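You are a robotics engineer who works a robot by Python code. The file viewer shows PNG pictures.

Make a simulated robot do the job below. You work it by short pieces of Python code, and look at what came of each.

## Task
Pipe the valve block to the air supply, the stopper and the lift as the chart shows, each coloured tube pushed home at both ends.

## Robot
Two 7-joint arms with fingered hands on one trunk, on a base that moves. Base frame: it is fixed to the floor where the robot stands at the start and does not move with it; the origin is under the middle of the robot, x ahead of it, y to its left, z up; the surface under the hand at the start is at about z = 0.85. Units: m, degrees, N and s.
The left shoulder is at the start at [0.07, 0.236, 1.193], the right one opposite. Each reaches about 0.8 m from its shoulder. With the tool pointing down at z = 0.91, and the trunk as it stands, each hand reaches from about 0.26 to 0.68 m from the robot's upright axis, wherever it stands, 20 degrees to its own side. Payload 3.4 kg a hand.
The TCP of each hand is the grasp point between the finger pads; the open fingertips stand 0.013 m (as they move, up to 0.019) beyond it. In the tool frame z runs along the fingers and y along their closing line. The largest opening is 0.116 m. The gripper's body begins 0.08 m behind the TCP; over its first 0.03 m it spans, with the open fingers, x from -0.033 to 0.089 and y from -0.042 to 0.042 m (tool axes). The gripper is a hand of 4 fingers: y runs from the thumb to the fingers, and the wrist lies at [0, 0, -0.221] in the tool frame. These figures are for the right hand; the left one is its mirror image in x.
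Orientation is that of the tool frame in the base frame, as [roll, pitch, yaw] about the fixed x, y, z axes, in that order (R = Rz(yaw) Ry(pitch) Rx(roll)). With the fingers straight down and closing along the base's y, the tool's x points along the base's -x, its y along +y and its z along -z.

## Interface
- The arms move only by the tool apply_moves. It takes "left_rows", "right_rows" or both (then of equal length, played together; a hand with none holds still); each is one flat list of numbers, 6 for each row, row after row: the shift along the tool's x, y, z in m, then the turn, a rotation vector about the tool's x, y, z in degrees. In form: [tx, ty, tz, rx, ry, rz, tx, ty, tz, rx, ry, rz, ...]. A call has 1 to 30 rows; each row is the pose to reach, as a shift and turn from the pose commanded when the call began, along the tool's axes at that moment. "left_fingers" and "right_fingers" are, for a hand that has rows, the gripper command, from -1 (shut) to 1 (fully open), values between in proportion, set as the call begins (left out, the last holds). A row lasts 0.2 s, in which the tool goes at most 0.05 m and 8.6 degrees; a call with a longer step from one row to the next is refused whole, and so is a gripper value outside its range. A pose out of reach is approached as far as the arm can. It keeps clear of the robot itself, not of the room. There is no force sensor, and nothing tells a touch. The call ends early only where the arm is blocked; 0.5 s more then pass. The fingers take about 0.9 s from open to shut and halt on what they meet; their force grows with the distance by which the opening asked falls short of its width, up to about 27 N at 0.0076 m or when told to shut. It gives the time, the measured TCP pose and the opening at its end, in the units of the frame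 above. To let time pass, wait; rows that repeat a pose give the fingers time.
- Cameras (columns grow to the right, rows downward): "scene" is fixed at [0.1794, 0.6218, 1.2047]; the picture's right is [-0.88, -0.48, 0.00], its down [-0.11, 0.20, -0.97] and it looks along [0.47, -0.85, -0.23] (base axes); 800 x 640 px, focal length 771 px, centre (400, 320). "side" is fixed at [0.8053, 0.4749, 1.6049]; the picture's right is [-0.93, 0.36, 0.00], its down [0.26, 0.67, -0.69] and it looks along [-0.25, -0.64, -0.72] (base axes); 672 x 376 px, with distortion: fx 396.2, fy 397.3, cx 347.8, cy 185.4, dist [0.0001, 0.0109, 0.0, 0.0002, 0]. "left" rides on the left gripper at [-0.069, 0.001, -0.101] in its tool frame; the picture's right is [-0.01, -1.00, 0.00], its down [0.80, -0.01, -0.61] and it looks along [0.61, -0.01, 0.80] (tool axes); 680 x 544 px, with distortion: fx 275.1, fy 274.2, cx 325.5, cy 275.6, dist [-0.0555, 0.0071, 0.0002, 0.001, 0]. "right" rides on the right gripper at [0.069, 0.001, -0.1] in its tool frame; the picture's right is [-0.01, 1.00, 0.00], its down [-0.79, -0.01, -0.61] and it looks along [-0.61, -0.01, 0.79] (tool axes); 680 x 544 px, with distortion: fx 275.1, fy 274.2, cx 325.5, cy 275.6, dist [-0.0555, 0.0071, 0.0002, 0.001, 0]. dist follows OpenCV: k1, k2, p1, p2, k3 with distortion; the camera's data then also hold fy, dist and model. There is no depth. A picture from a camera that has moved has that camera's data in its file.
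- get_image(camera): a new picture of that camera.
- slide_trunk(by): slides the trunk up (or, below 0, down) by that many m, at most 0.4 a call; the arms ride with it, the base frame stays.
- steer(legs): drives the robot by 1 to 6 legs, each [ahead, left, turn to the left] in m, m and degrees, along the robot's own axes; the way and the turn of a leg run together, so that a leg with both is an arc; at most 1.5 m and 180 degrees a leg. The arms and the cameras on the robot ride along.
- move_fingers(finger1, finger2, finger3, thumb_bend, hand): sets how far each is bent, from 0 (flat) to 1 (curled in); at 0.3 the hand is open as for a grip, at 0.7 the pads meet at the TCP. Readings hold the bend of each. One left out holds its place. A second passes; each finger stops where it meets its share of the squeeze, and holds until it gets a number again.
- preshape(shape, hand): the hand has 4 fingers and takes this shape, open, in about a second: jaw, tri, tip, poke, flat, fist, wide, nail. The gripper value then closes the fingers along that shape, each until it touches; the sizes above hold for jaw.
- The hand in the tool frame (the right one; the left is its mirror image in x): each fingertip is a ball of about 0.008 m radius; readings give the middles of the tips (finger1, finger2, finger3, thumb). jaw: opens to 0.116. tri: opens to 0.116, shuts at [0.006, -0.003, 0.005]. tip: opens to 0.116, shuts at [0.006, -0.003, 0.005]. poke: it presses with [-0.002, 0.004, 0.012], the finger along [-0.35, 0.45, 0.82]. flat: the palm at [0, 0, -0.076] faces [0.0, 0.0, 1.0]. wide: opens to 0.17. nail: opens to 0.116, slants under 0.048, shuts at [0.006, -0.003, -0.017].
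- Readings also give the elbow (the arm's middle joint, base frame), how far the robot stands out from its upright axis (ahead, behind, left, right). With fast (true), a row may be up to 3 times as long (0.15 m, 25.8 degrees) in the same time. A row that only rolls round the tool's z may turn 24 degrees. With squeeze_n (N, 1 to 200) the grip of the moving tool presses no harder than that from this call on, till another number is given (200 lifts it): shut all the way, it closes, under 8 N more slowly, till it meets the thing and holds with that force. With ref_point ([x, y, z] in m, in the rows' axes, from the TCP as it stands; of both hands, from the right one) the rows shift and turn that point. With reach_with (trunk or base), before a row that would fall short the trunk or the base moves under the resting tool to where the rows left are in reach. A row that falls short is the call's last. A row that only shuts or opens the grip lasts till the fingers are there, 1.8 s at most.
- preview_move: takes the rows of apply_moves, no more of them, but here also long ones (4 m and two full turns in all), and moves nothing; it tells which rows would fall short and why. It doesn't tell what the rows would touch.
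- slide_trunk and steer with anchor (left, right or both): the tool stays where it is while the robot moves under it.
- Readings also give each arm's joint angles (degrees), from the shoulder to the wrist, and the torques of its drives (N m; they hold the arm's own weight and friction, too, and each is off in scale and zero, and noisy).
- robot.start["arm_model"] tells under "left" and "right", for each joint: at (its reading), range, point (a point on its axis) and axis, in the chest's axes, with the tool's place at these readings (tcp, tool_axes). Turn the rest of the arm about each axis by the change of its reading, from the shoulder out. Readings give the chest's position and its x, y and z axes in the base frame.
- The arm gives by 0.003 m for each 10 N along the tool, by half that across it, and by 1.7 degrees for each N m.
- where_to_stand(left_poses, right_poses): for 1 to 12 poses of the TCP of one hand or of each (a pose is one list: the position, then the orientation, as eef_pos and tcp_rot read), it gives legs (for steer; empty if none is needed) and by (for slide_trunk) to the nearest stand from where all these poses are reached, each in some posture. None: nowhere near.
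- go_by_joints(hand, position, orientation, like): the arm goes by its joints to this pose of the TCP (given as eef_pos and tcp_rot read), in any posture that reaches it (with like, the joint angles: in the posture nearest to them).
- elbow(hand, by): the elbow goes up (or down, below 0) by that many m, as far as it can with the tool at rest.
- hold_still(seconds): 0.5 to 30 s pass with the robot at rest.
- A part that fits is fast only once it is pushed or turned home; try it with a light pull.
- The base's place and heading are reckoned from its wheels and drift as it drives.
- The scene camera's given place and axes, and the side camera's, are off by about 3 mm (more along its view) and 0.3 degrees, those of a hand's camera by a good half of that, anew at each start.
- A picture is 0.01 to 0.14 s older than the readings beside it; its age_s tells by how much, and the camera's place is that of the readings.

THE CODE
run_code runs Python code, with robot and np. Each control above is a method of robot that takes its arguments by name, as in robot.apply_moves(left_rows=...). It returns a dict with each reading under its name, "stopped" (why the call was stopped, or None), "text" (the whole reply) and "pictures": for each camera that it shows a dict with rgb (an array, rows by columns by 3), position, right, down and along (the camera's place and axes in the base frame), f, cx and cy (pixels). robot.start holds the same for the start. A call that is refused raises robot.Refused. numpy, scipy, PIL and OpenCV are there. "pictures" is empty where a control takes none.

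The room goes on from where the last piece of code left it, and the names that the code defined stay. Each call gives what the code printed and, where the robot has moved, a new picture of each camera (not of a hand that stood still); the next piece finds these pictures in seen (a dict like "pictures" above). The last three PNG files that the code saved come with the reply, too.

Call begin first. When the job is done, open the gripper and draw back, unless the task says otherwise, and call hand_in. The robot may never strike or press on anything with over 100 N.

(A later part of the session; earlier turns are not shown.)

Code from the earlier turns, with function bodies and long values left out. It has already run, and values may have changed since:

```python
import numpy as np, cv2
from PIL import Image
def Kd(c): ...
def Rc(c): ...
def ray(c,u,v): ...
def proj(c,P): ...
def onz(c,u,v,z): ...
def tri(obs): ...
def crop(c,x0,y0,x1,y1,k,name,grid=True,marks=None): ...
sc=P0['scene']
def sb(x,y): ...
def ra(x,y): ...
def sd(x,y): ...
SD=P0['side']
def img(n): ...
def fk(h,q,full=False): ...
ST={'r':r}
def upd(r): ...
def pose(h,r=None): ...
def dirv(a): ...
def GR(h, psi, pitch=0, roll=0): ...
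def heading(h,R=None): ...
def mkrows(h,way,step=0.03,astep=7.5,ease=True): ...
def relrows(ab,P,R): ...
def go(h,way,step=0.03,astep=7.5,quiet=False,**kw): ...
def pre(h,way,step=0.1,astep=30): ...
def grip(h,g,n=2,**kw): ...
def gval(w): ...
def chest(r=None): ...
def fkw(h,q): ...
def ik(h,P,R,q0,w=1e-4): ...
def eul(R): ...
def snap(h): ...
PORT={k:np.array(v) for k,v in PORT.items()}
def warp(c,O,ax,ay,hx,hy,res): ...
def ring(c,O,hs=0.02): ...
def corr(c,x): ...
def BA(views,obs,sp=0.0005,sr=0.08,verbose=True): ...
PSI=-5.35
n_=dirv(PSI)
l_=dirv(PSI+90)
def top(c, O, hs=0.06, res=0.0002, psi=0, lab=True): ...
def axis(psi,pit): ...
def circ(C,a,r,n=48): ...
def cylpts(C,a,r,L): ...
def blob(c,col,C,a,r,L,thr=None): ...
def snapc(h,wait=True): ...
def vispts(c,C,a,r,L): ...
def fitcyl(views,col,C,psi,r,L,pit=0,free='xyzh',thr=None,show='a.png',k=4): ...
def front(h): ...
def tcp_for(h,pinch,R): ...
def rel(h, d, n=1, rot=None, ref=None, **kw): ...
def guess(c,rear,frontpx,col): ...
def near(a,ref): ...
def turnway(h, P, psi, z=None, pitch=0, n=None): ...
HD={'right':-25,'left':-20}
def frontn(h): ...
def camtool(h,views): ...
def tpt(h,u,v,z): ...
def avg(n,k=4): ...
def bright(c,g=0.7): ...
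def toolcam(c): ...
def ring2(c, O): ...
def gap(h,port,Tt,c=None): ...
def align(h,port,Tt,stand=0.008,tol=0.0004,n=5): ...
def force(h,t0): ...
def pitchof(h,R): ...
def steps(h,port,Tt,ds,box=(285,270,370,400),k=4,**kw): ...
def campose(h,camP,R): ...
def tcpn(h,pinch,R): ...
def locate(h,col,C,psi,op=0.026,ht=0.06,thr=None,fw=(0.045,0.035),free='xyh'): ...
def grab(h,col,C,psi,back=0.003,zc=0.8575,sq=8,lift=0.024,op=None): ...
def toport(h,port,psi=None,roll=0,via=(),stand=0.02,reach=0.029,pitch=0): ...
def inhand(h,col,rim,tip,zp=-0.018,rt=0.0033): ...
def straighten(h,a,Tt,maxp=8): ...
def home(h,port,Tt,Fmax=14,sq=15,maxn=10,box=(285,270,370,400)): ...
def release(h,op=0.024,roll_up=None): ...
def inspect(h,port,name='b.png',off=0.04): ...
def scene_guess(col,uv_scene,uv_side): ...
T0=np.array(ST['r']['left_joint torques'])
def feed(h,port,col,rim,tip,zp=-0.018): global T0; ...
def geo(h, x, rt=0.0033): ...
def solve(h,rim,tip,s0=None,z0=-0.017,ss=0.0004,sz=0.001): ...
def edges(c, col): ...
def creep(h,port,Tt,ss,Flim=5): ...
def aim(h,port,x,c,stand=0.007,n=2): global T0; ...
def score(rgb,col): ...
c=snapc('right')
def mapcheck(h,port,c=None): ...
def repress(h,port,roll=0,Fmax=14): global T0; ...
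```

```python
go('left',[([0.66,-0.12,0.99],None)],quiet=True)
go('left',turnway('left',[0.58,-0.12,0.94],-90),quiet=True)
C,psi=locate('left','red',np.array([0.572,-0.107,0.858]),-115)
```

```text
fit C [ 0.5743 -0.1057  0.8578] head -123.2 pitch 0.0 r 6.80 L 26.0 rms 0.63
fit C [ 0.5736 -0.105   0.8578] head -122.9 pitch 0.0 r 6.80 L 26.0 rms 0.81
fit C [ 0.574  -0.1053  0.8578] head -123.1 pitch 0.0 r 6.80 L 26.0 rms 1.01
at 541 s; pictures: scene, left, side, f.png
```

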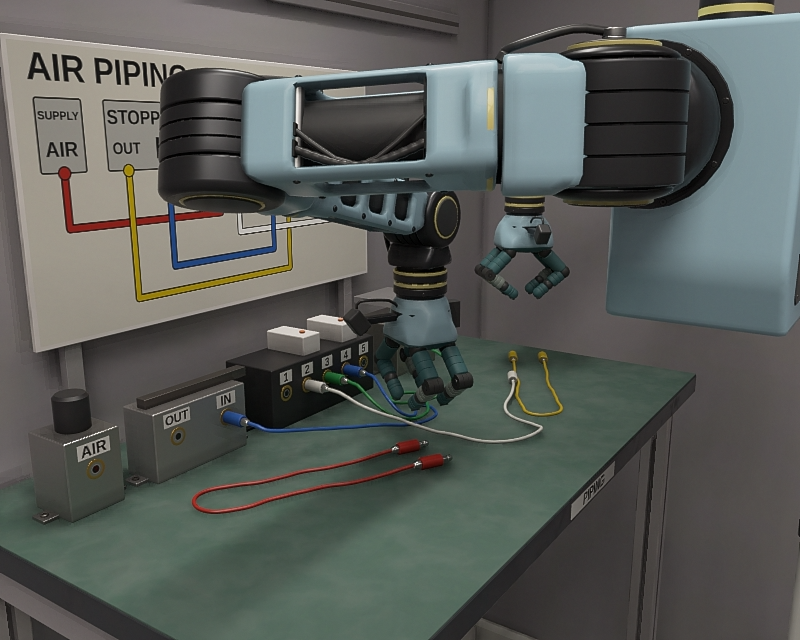

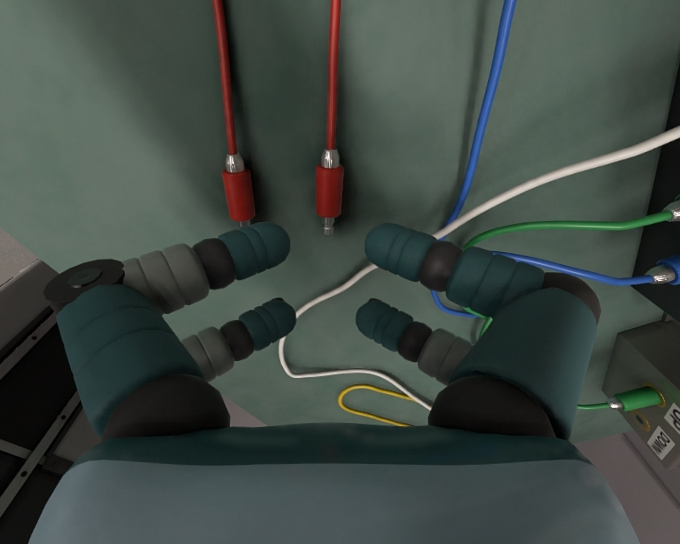

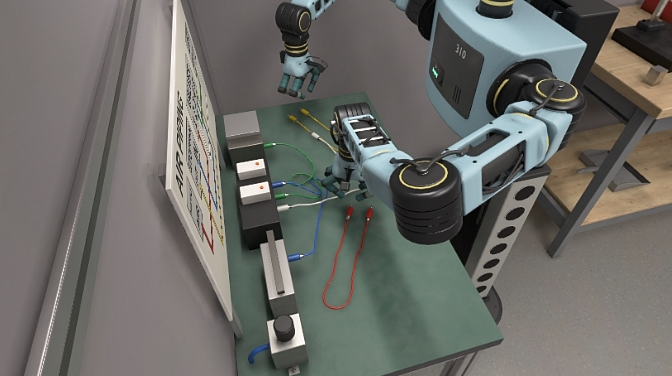

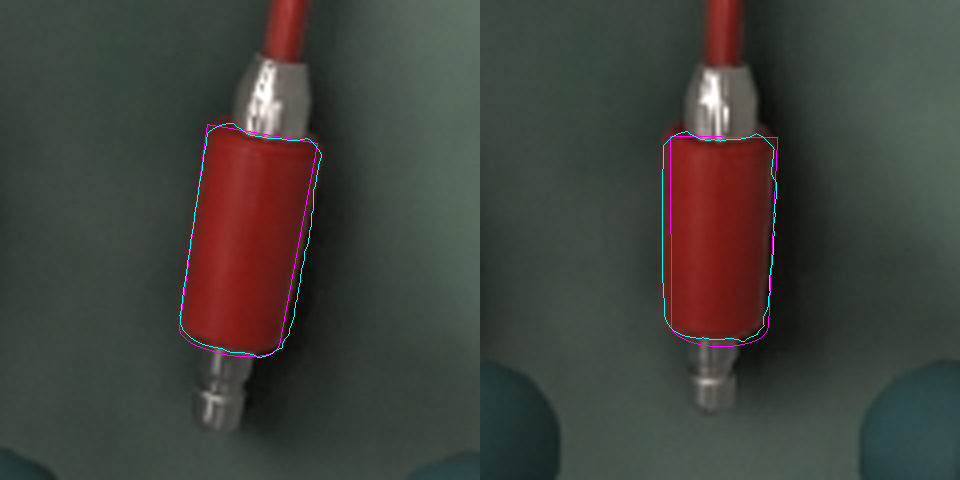

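```python
c0,c1=grab('left','red',C,psi,back=0.0045,op=0.022,zc=0.858,sq=6)
Image.open('a.png').save('g.png')
c=toport('left','AIR',via=[([0.585,-0.07,0.93],-100),([0.60,0.06,0.95],-50),([0.64,0.16,0.91],-15)],reach=0.030,stand=0.014)
```

```text
down [ 0.5882 -0.0848  0.8421] [ 0.9 -1.2 -4.6]
[[-0.0185, 0.0093, -0.0177], [0.0191, 0.013, -0.0171], [0.0192, -0.0146, -0.0166], [-0.0186, -0.0081, -0.0169]]
[[-0.0188, 0.0084, -0.0172], [0.0189, 0.012, -0.0181], [0.0187, -0.0134, -0.0179], [-0.019, -0.0061, -0.0168]]
left at [0.7061 0.1691 0.8774] err mm [-1.3128  0.1457 -0.7419] deg 0.36 q [91.0, 67.6, -110.7, 100.4, 86.4, -70.8, -56.1]
[[-0.0188, 0.0084, -0.0172], [0.0189, 0.012, -0.0181], [0.0187, -0.0134, -0.0179], [-0.019, -0.0061, -0.0168]]
at 556 s; pictures: scene, left, side, g.png, a.png
```

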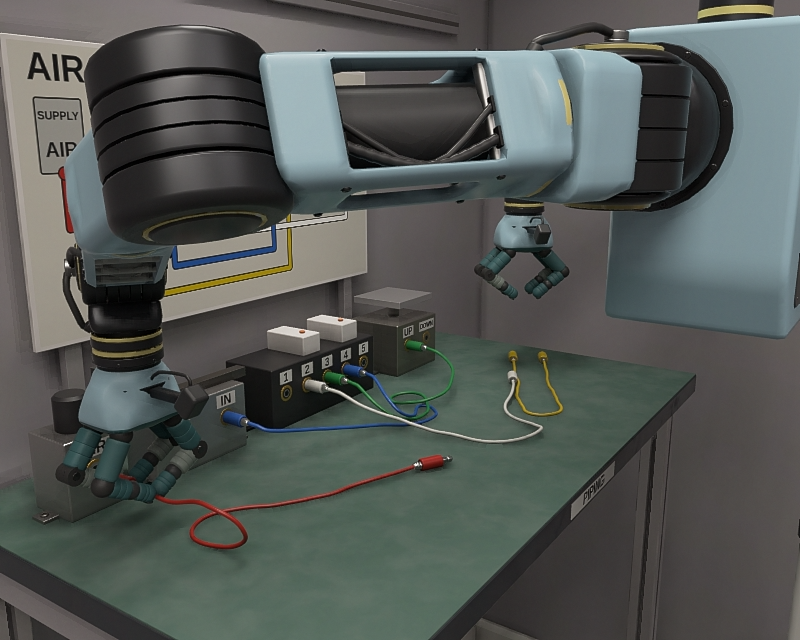

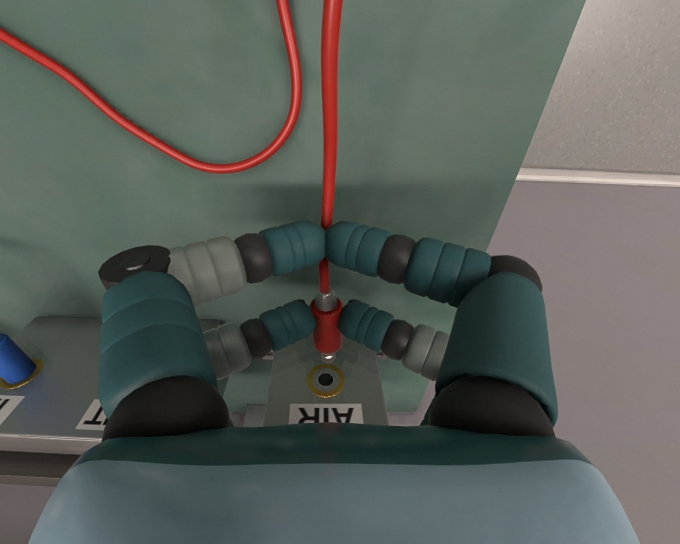

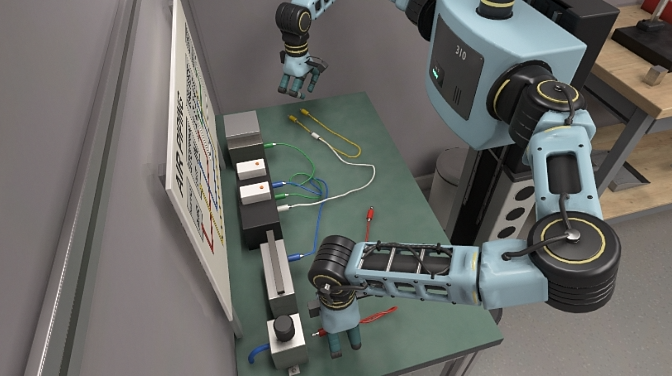

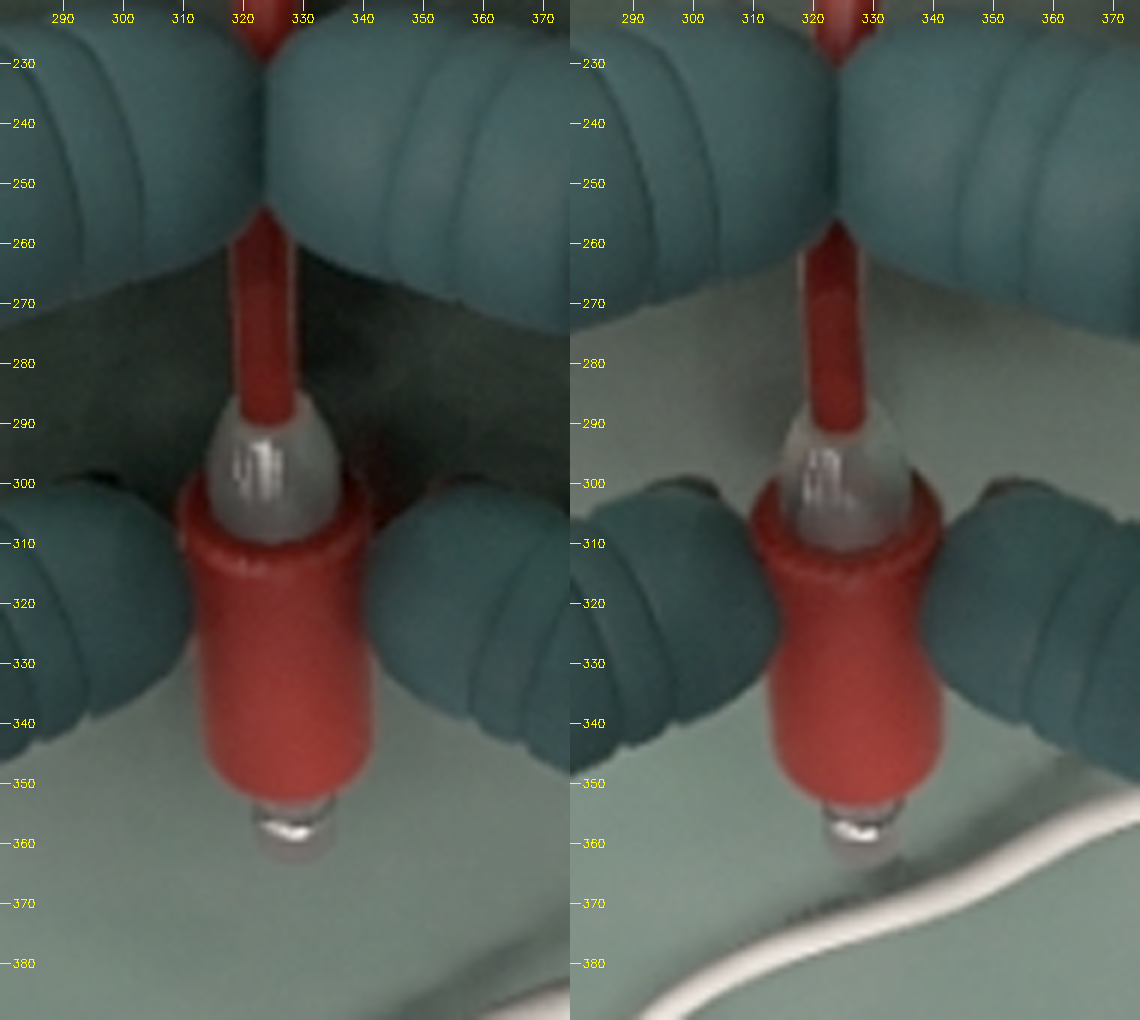

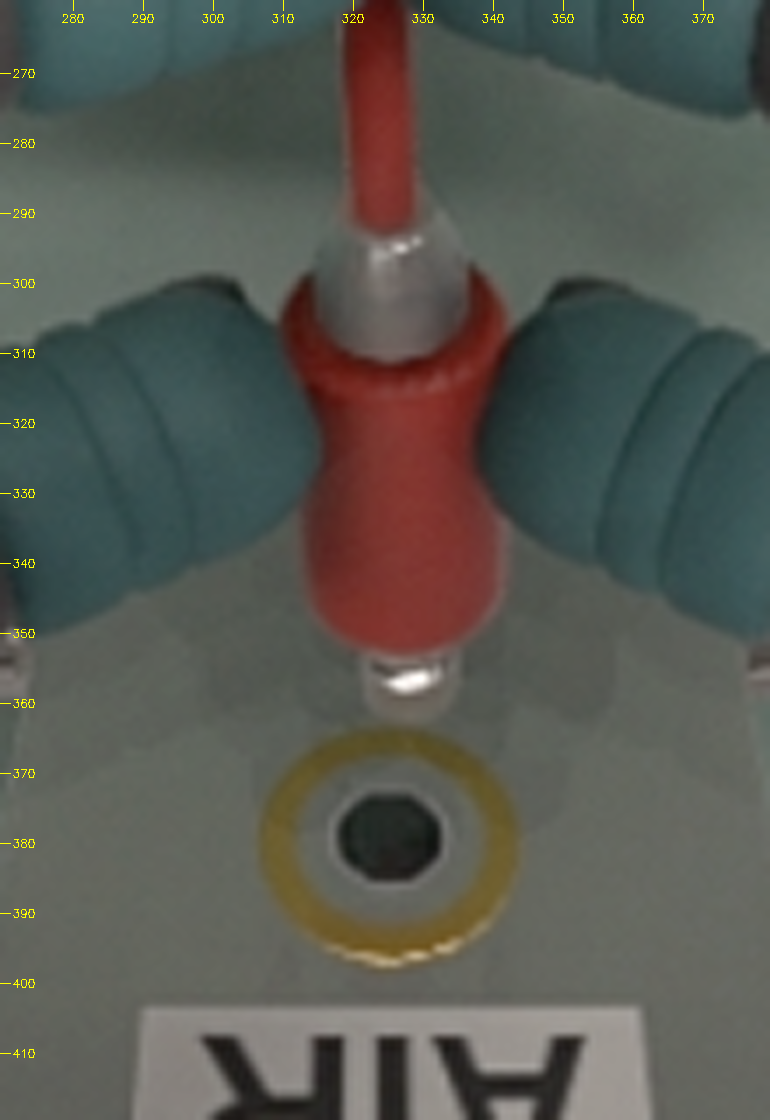

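```python
print('knob top',tri([(sc,70,395.5),(SD,283,323)]),'lift plate corner',tri([(sc,399,303),(SD,259,131)]))
sn=img('scene');sd_=img('side');P,R=pose('left')
pts=[P+R@np.array([x,0,z]) for x in (0.033,0.045,0.058) for z in (-0.08,-0.095,-0.11,-0.13)]
print(P)
crop(sd_,290,280,380,370,9,'b.png',marks=proj(sd_,pts))
x0=solve('left',(325.3,315),(328.5,357),z0=-0.0162,sz=1e-5)
x1=solve('left',(326,316.2),(328.3,355.8),s0=x0[0],z0=-0.016)
Tt,c=aim('left','AIR',x1,c)
```

```text
knob top (array([0.7994, 0.1568, 0.9598]), array([0.0026, 0.0026])) lift plate corner (array([ 0.7251, -0.369 ,  0.9592]), array([0.002, 0.002]))
[0.7061 0.1692 0.8774]
s 8.6 z -16.2 pitch -0.2 side -3.1 tip [ 0.0471 -0.0024 -0.0161] front px [327.7257 353.9671]
s 8.5 z -16.3 pitch -2.0 side -2.5 tip [ 0.0471 -0.0023 -0.0153] front px [327.7599 353.5734]
AIR: port-tipball n 17.0 l -1.4 z 3.1 | ring vs map l -0.1 z -0.6 (score 0.97) head -5.4
turn [-0.2037 -2.1752 -2.441 ]
AIR: port-tipball n 8.1 l -0.2 z 0.9 | ring vs map l 0.2 z 0.6 (score 0.97) head -7.8
AIR: port-tipball n 6.7 l -0.2 z 0.7 | ring vs map l 0.4 z -0.4 (score 0.97) head -7.8
at 562 s; pictures: scene, left, side, b.png, a.png
```

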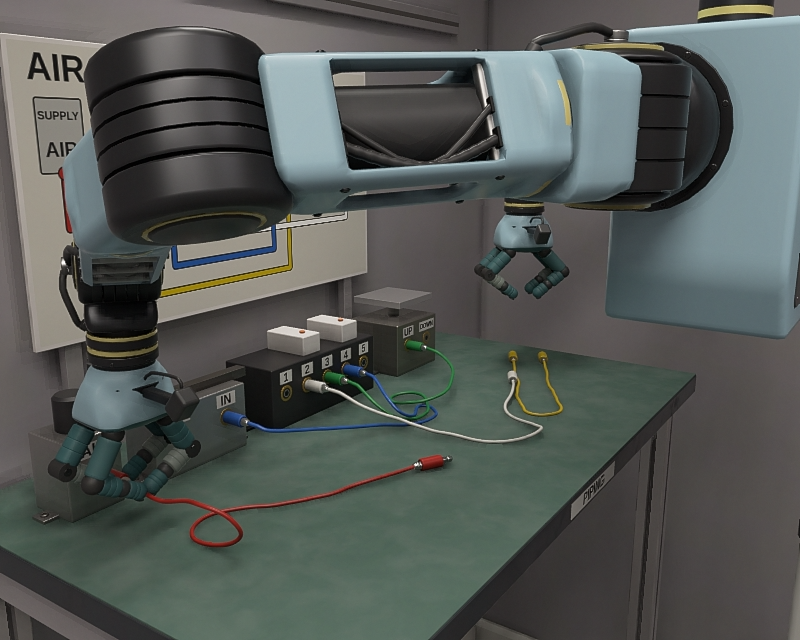

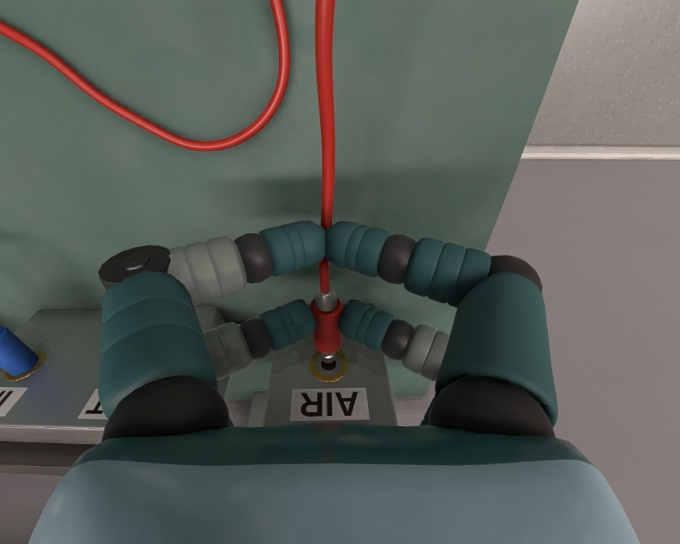

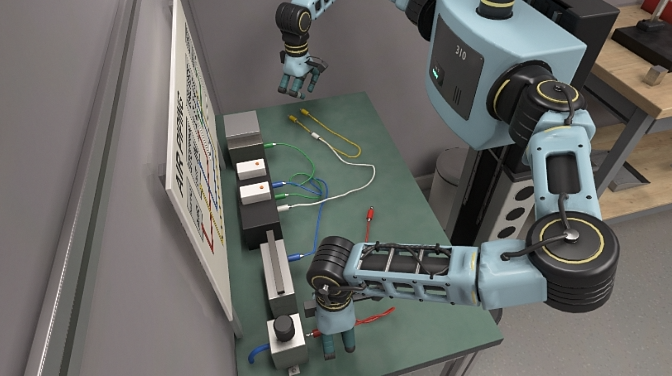

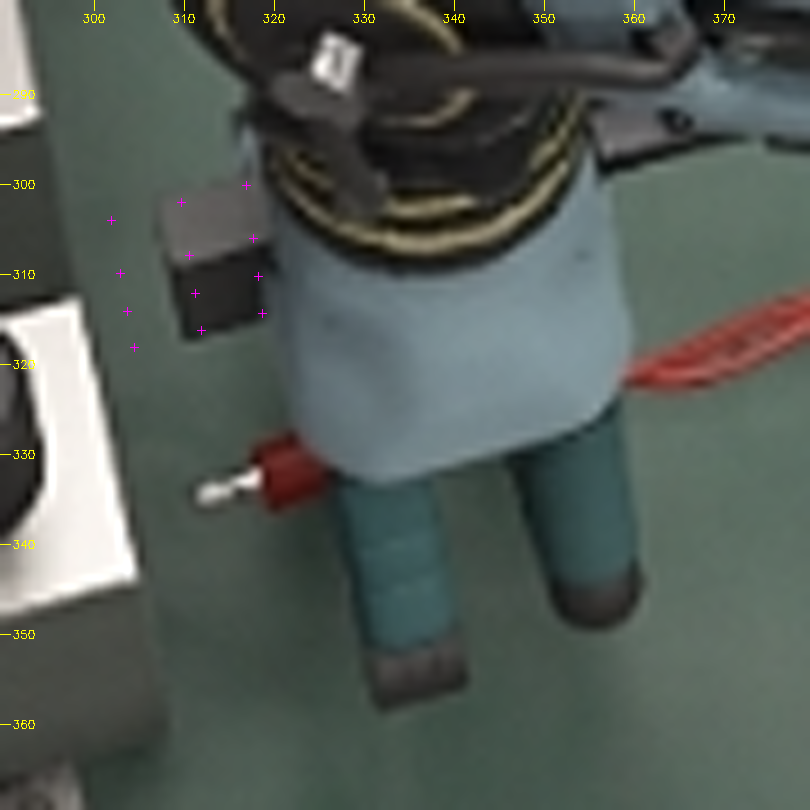

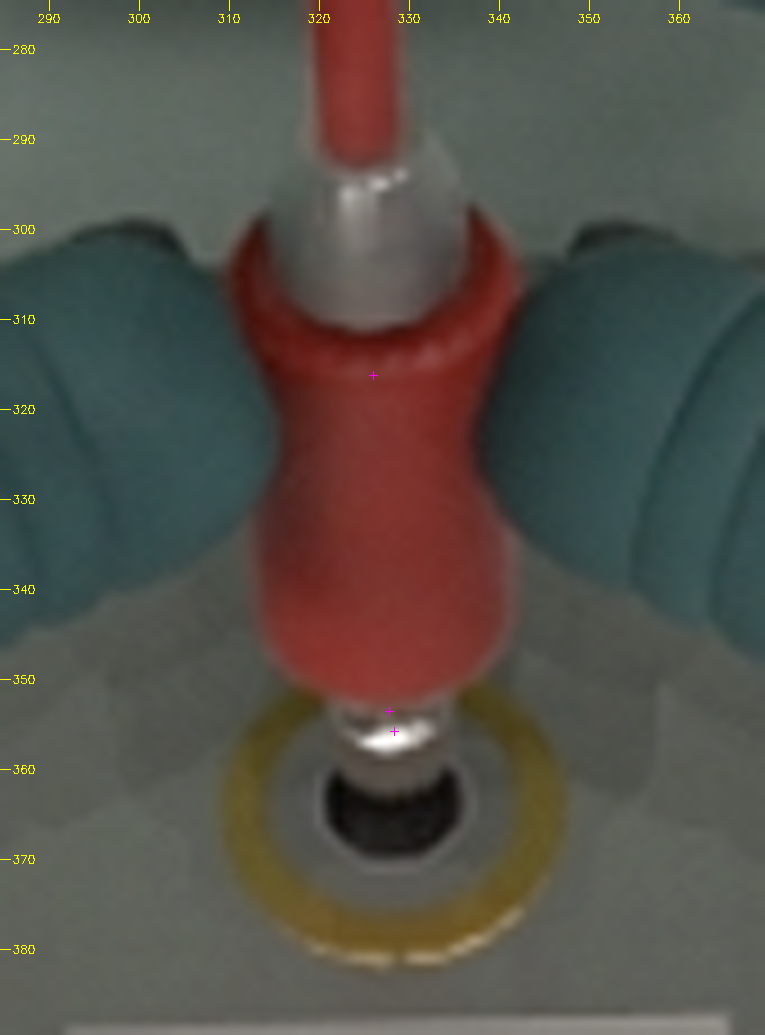

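```python
creep('left','AIR',Tt,[0.003,0.003,0.003,0.003])
```

```text
AIR: port-tipball n 6.7 l -0.2 z 0.7 | ring vs map l 0.4 z -0.4 (score 0.97) head -7.8
AIR: port-tipball n 3.3 l 0.4 z -0.1 | ring vs map l 0.9 z -0.8 (score 0.96) head -7.9
   F [-0.1  0.3  0.3] [[0.0189, 0.012, -0.0181], [0.0187, -0.0134, -0.0179]]
AIR: port-tipball n -0.3 l -0.5 z 0.5 | ring vs map l 0.2 z 0.5 (score 0.96) head -7.9
   F [ 2.1 -0.1  0.3] [[0.0189, 0.012, -0.0181], [0.0191, -0.0119, -0.0185]]
AIR: port-tipball n -2.0 l -0.1 z -0.7 | ring vs map l 0.4 z -0.3 (score 0.95) head -7.8
   F [ 2.9 -0.3 -0.6] [[0.0189, 0.012, -0.0181], [0.0191, -0.0119, -0.0185]]
AIR: port-tipball n -5.0 l -0.2 z 0.0 | ring vs map l 0.7 z 2.1 (score 0.93) head -7.8
   F [ 5.2 -0.1  0.6] [[0.0189, 0.012, -0.0181], [0.0191, -0.0119, -0.0185]]
at 571 s; pictures: scene, left, side, a.png
```

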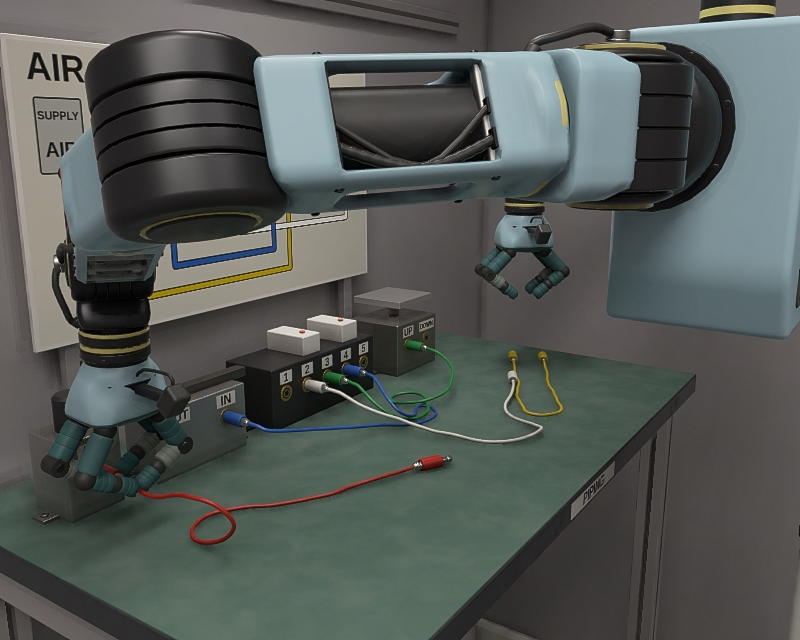

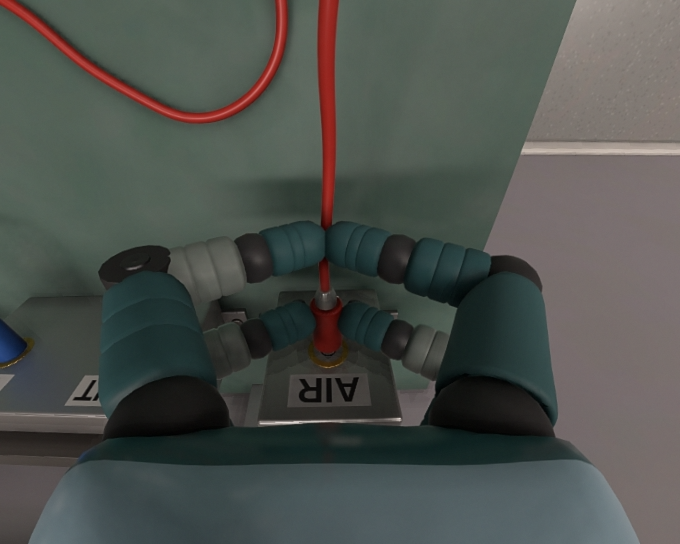

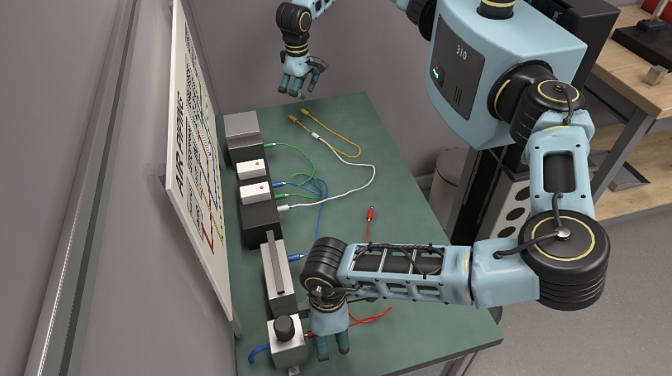

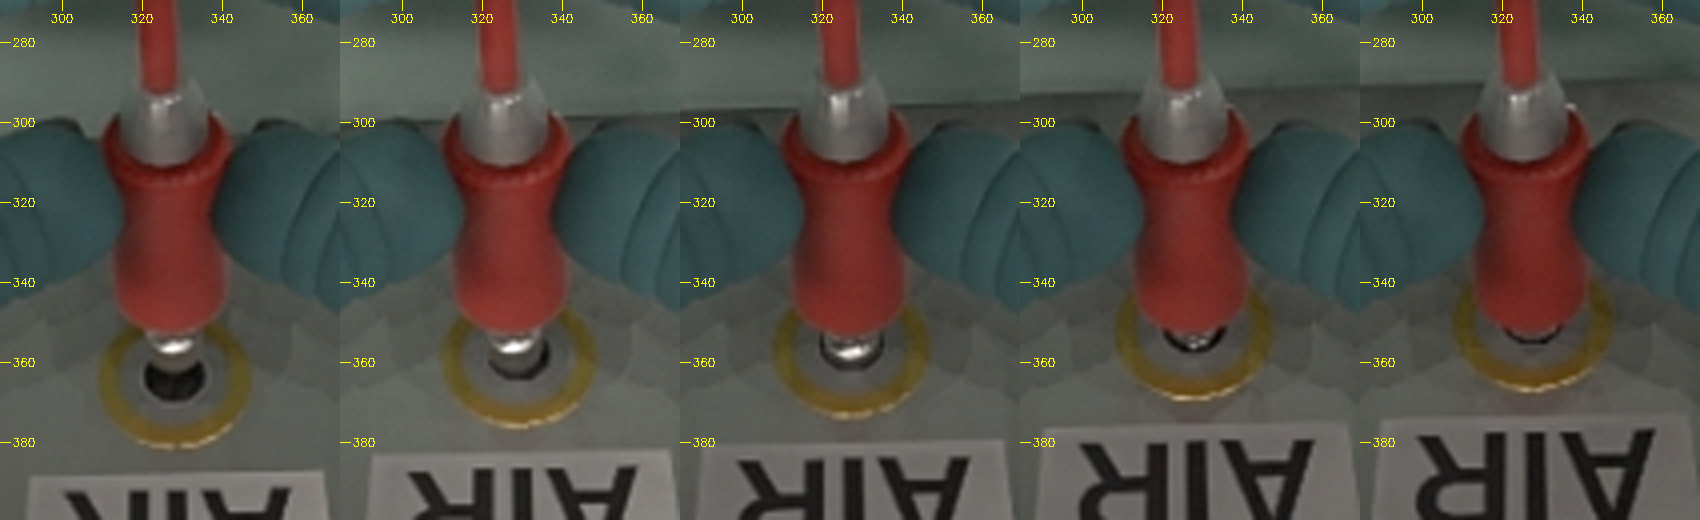

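```python
def home(h,port,Tt,Fmax=13.5,sq=17,maxn=8,box=(285,270,370,400)):
    T=[]
    for i in range(maxn):
        rel(h,n_*0.003,squeeze_n=sq);upd(robot.hold_still(seconds=0.5));c=snapc(h,False);P,R=toolcam(c);f=force(h,T0);dp=(P+R@Tt-PORT[port])@n_
        print('depth %.1f'%(dp*1e3),'F',f.round(1),ST['r'][h+'_fingertips'][1:3]);T.append(crop(bright(c),*box,4,None))
        if f[0]>Fmax or dp>0.0145: break
    rel(h,-n_*max(f[0]-2.5,0)*(0.0005 if h=='left' else 0.0006),n=2);c=snapc(h);P,R=toolcam(c);print('unloaded depth %.1f'%((P+R@Tt-PORT[port])@n_*1e3),force(h,T0).round(1))
    T.append(crop(bright(c),*box,4,None))
    Image.fromarray(np.hstack(T[-5:])).save('a.png')
home('left','AIR',Tt)
release('left');inspect('left','AIR')
go('left',[([0.68,0.12,1.0],None)],quiet=True)
go('left',turnway('left',[0.55,-0.08,0.95],-100),quiet=True)
C,psi=locate('left','red',np.array([0.533,-0.088,0.858]),-120)
```

```text
depth 6.4 F [ 8.8 -0.3  0.6] [[0.0196, 0.0108, -0.019], [0.0191, -0.0114, -0.0179]]
depth 7.5 F [11.4 -0.1 -0.3] [[0.0196, 0.0108, -0.019], [0.0191, -0.0114, -0.0179]]
depth 11.4 F [10.  -0.6  0.3] [[0.0196, 0.0108, -0.019], [0.0191, -0.0114, -0.0179]]
depth 11.6 F [15.  -1.6 -0.4] [[0.0196, 0.0108, -0.019], [0.0191, -0.0114, -0.0179]]
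unloaded depth 11.4 [ 2.6 -1.3 -0.7]
fit C [ 0.5312 -0.0795  0.8578] head -123.1 pitch 0.0 r 6.80 L 26.0 rms 0.64
fit C [ 0.5311 -0.0802  0.8578] head -122.4 pitch 0.0 r 6.80 L 26.0 rms 0.83
fit C [ 0.5311 -0.0798  0.8578] head -122.7 pitch 0.0 r 6.80 L 26.0 rms 0.91
at 592 s; pictures: scene, left, side, a.png, b.png, f.png
```

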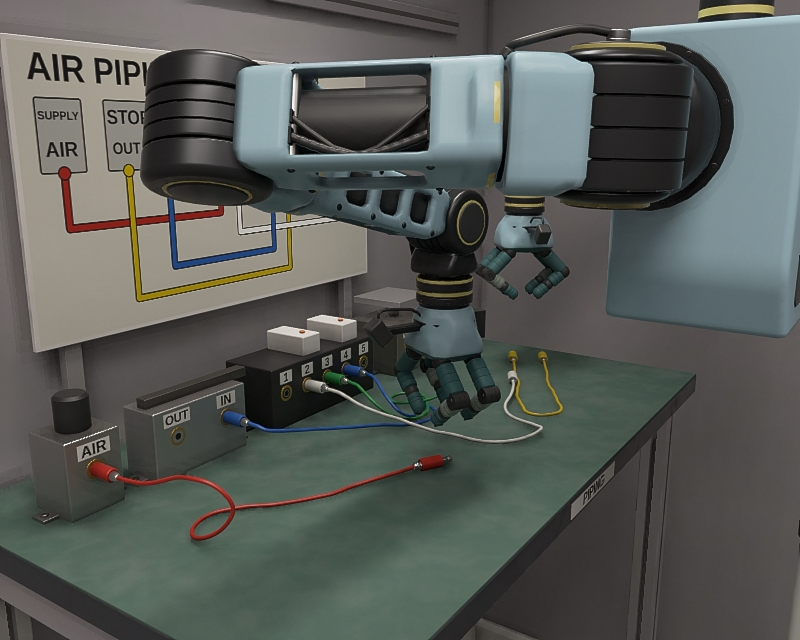

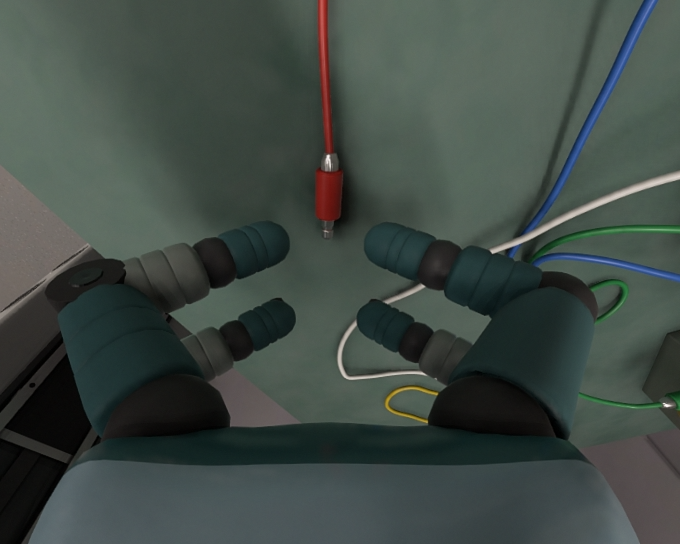

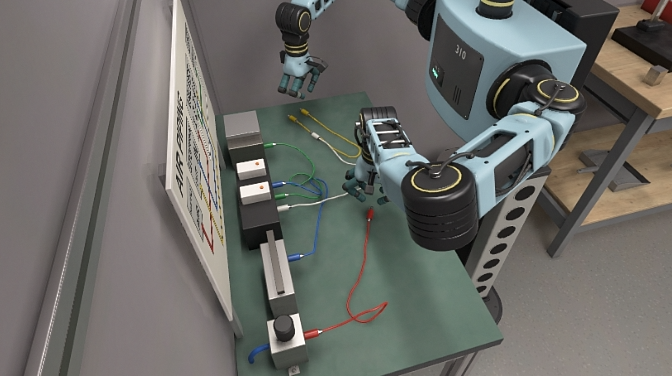

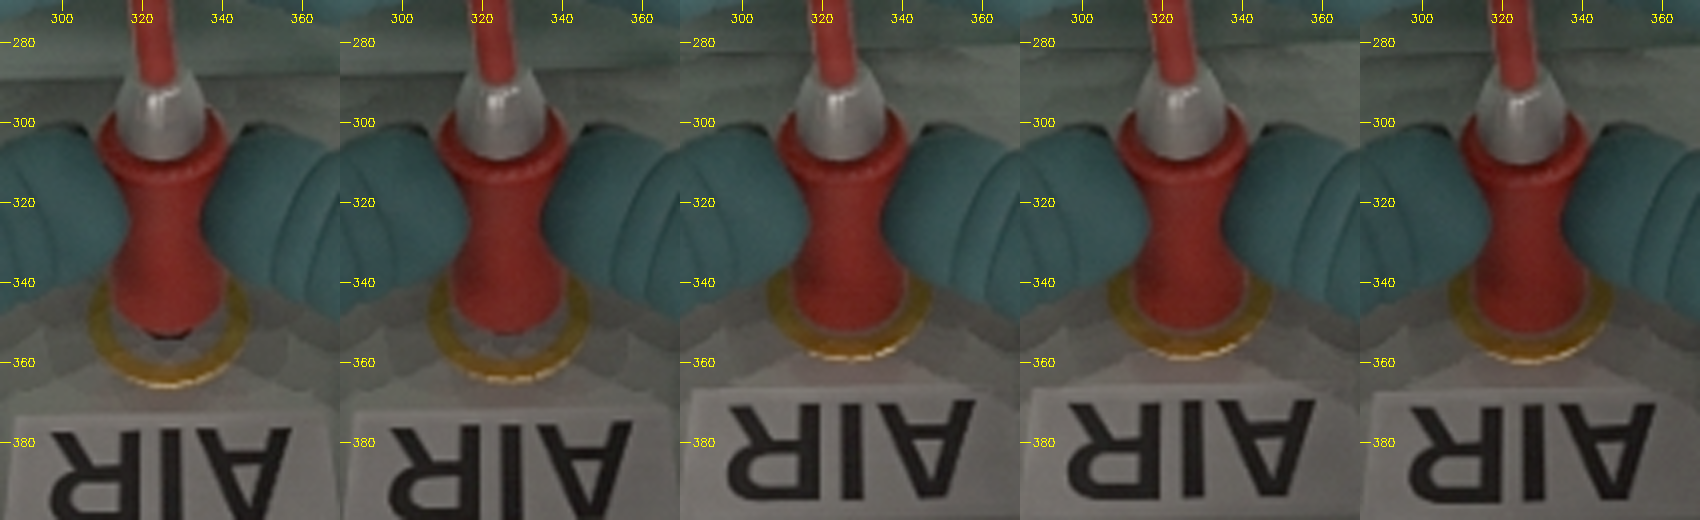

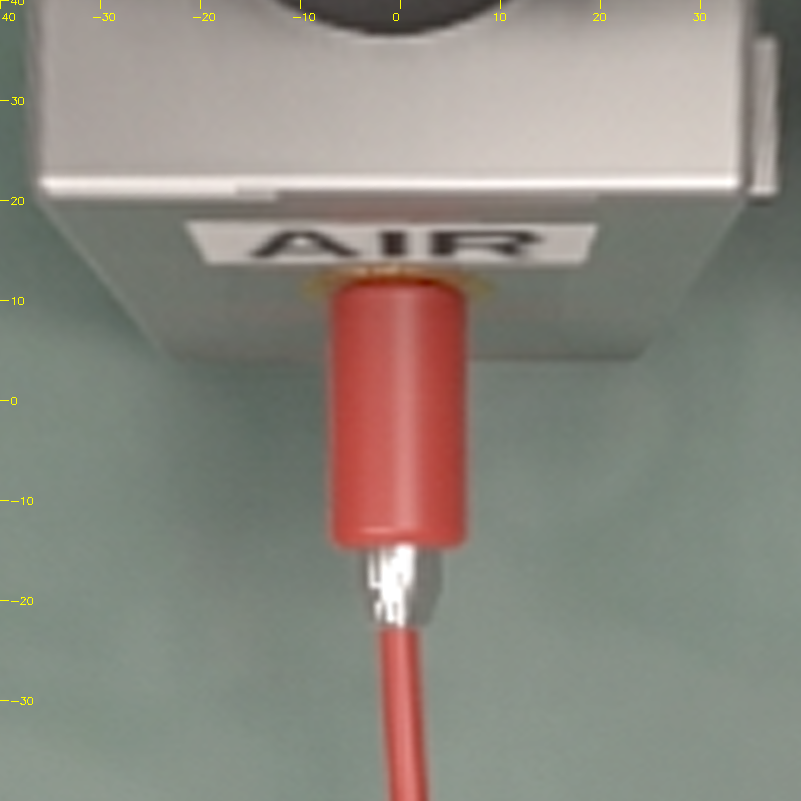

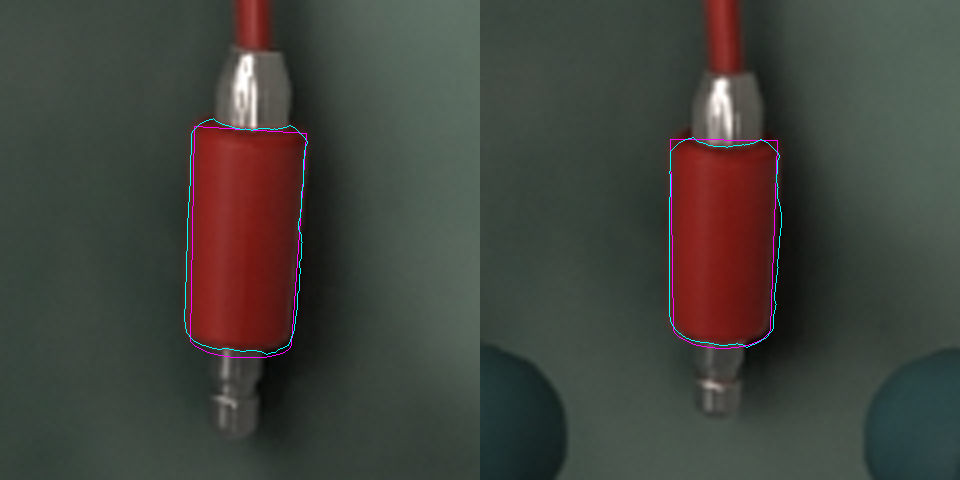

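```python
c0,c1=grab('left','red',C,psi,back=0.004,op=0.022,zc=0.858,sq=6)
Image.open('a.png').save('g.png')
c=toport('left','V1',roll=-11,via=[([0.56,-0.08,0.90],-90),([0.61,-0.105,0.905],-30)],reach=0.031,stand=0.014)
```

```text
down [ 0.5441 -0.0596  0.8413] [-0.6 -3.  -9.1]
[[-0.0189, 0.0085, -0.018], [0.0199, 0.0142, -0.0186], [0.0195, -0.0135, -0.0179], [-0.0187, -0.0077, -0.0171]]
[[-0.0183, 0.008, -0.0162], [0.0189, 0.0123, -0.018], [0.0184, -0.0114, -0.0176], [-0.0187, -0.007, -0.017]]
left at [ 0.6795 -0.1023  0.8793] err mm [-0.6319  1.5192  0.5696] deg 0.59 q [82.1, 36.1, -99.5, 99.8, 86.1, -66.9, -26.1]
[[-0.019, 0.0072, -0.0166], [0.0189, 0.0123, -0.018], [0.0184, -0.0114, -0.0176], [-0.0187, -0.007, -0.017]]
at 607 s; pictures: scene, left, side, g.png, a.png
```

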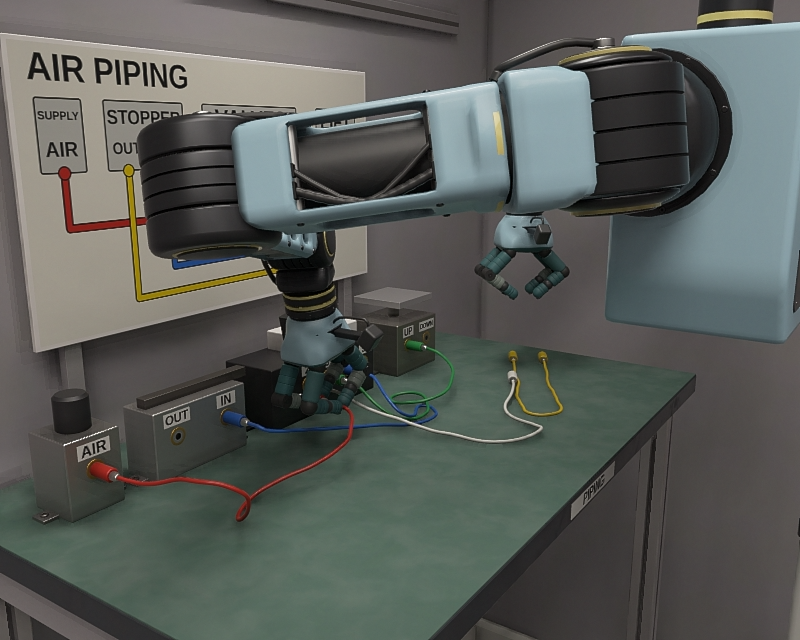

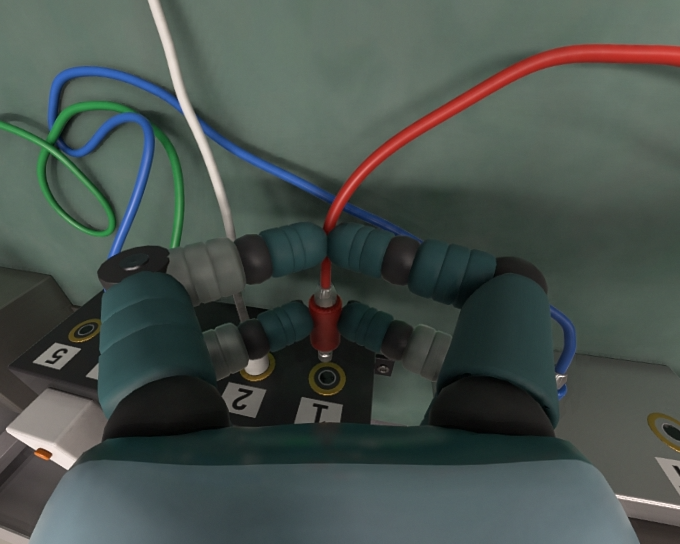

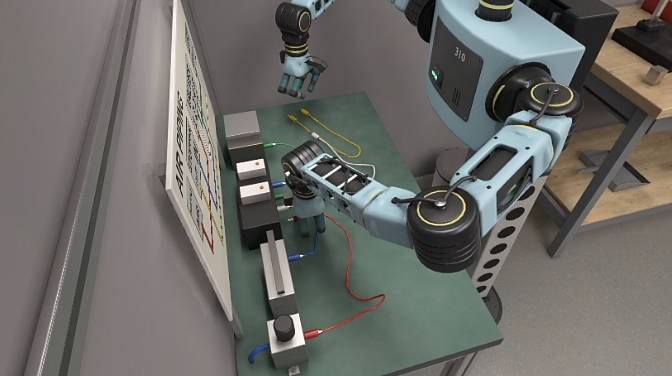

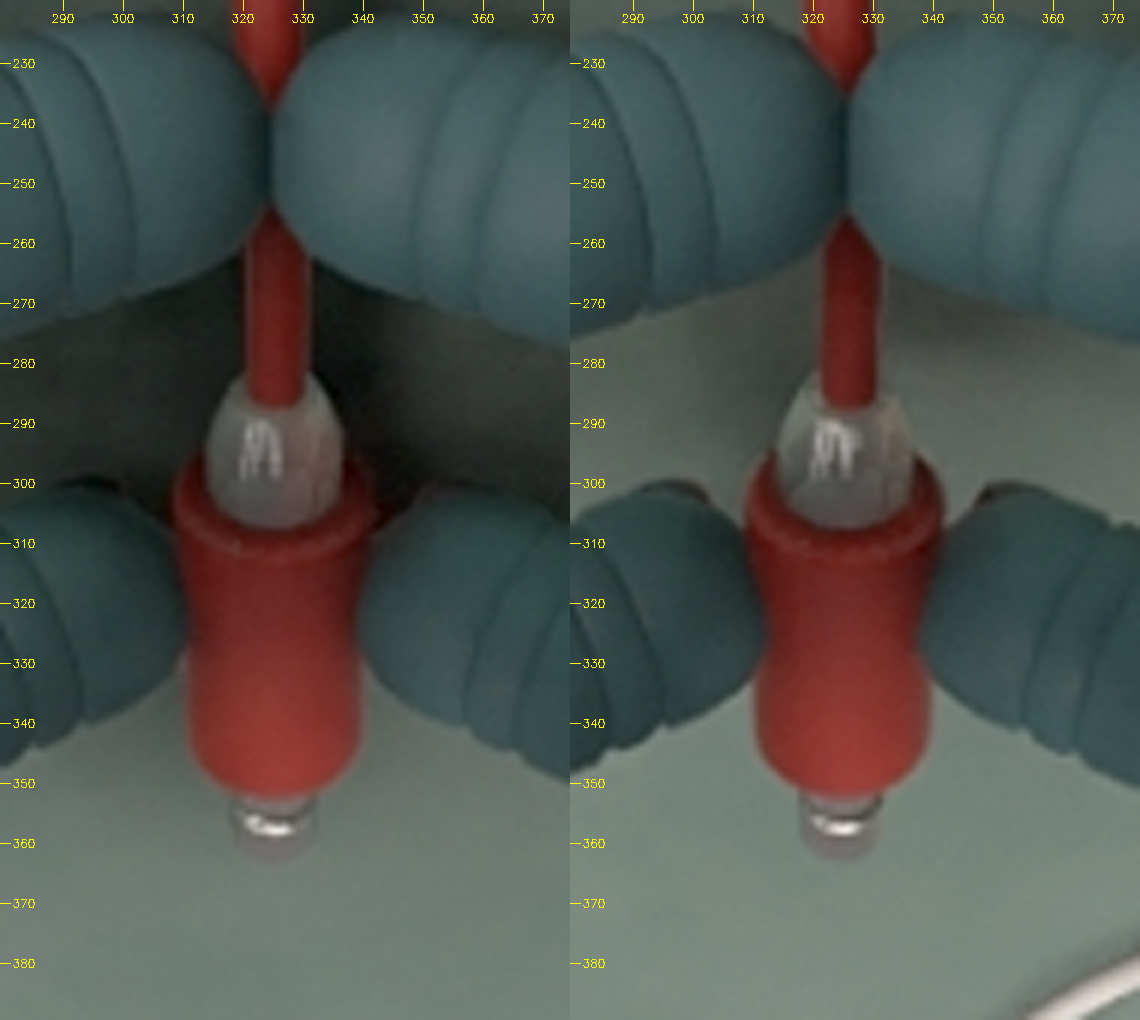

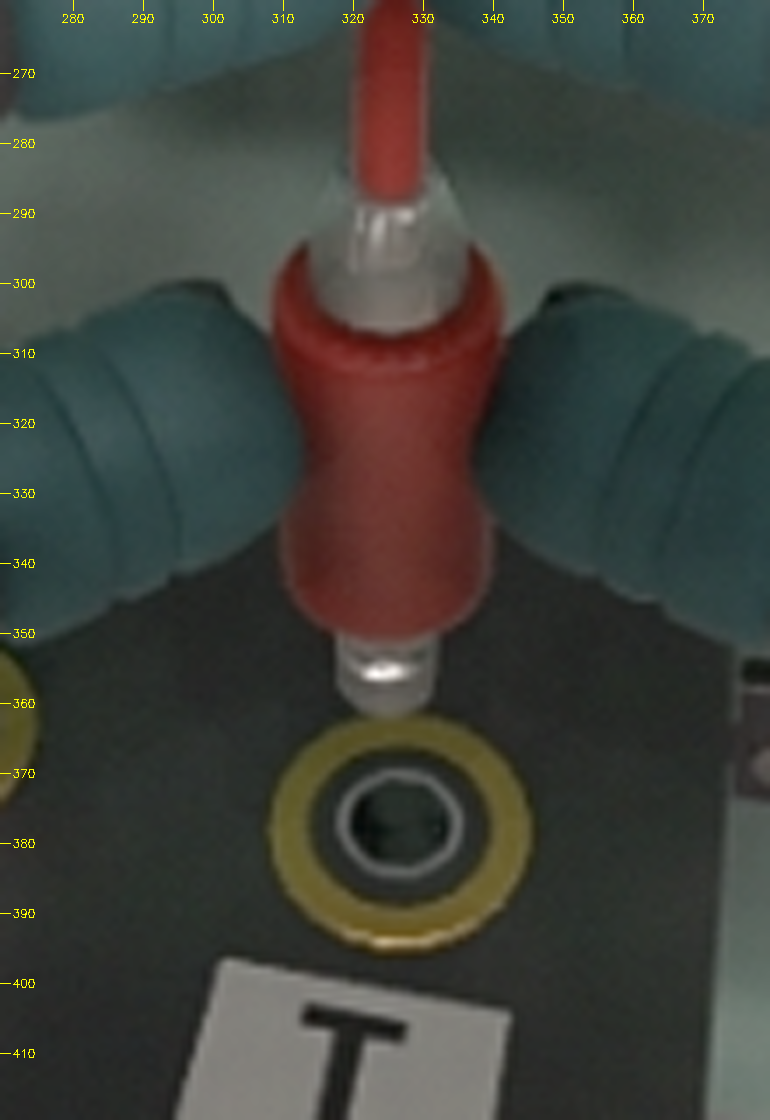

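```python
x0=solve('left',(325.2,313),(325,356.6),z0=-0.0168,sz=1e-5)
x1=solve('left',(325,312.7),(324.7,354.9),s0=x0[0],z0=-0.0163)
Tt,c=aim('left','V1',x1,c);Image.open('a.png').save('g.png')
creep('left','V1',Tt,[0.003,0.003,0.003,0.003],Flim=4.5)
```

```text
s 10.1 z -16.8 pitch 0.4 side -0.4 tip [ 0.0456 -0.0006 -0.017 ] front px [325.0429 353.1725]
s 10.1 z -16.3 pitch -0.7 side -0.3 tip [ 0.0456 -0.0005 -0.016 ] front px [324.7595 351.9037]
V1: port-tipball n 19.1 l 1.2 z 0.6 | ring vs map l 0.6 z 1.0 (score 0.97) head -5.8
turn [-0.0712 -0.7607  0.4188]
V1: port-tipball n 6.9 l 0.4 z -0.1 | ring vs map l 1.2 z 0.3 (score 0.96) head -5.3
V1: port-tipball n 7.1 l 0.4 z -0.1 | ring vs map l 1.2 z 0.3 (score 0.96) head -5.3
V1: port-tipball n 3.5 l 0.1 z 1.1 | ring vs map l 1.9 z 0.6 (score 0.96) head -5.3
   F [-0.  -0.  -0.3] [[0.0189, 0.0123, -0.018], [0.0184, -0.0114, -0.0176]]
V1: port-tipball n -0.0 l 1.0 z 0.1 | ring vs map l 0.3 z 0.3 (score 0.97) head -5.3
   F [-0.2  0.   0.7] [[0.0191, 0.0118, -0.018], [0.0184, -0.0114, -0.0176]]
V1: port-tipball n -1.4 l -0.7 z -1.3 | ring vs map l 1.1 z 0.2 (score 0.94) head -5.3
   F [2.3 0.5 0.5] [[0.0193, 0.0118, -0.0192], [0.0184, -0.0114, -0.0176]]
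V1: port-tipball n -6.2 l 0.2 z 0.4 | ring vs map l 1.0 z 1.2 (score 0.92) head -5.3
   F [2.2 0.3 0.7] [[0.0193, 0.0118, -0.0192], [0.0184, -0.0114, -0.0176]]
at 613 s; pictures: scene, left, side, g.png, a.png
```

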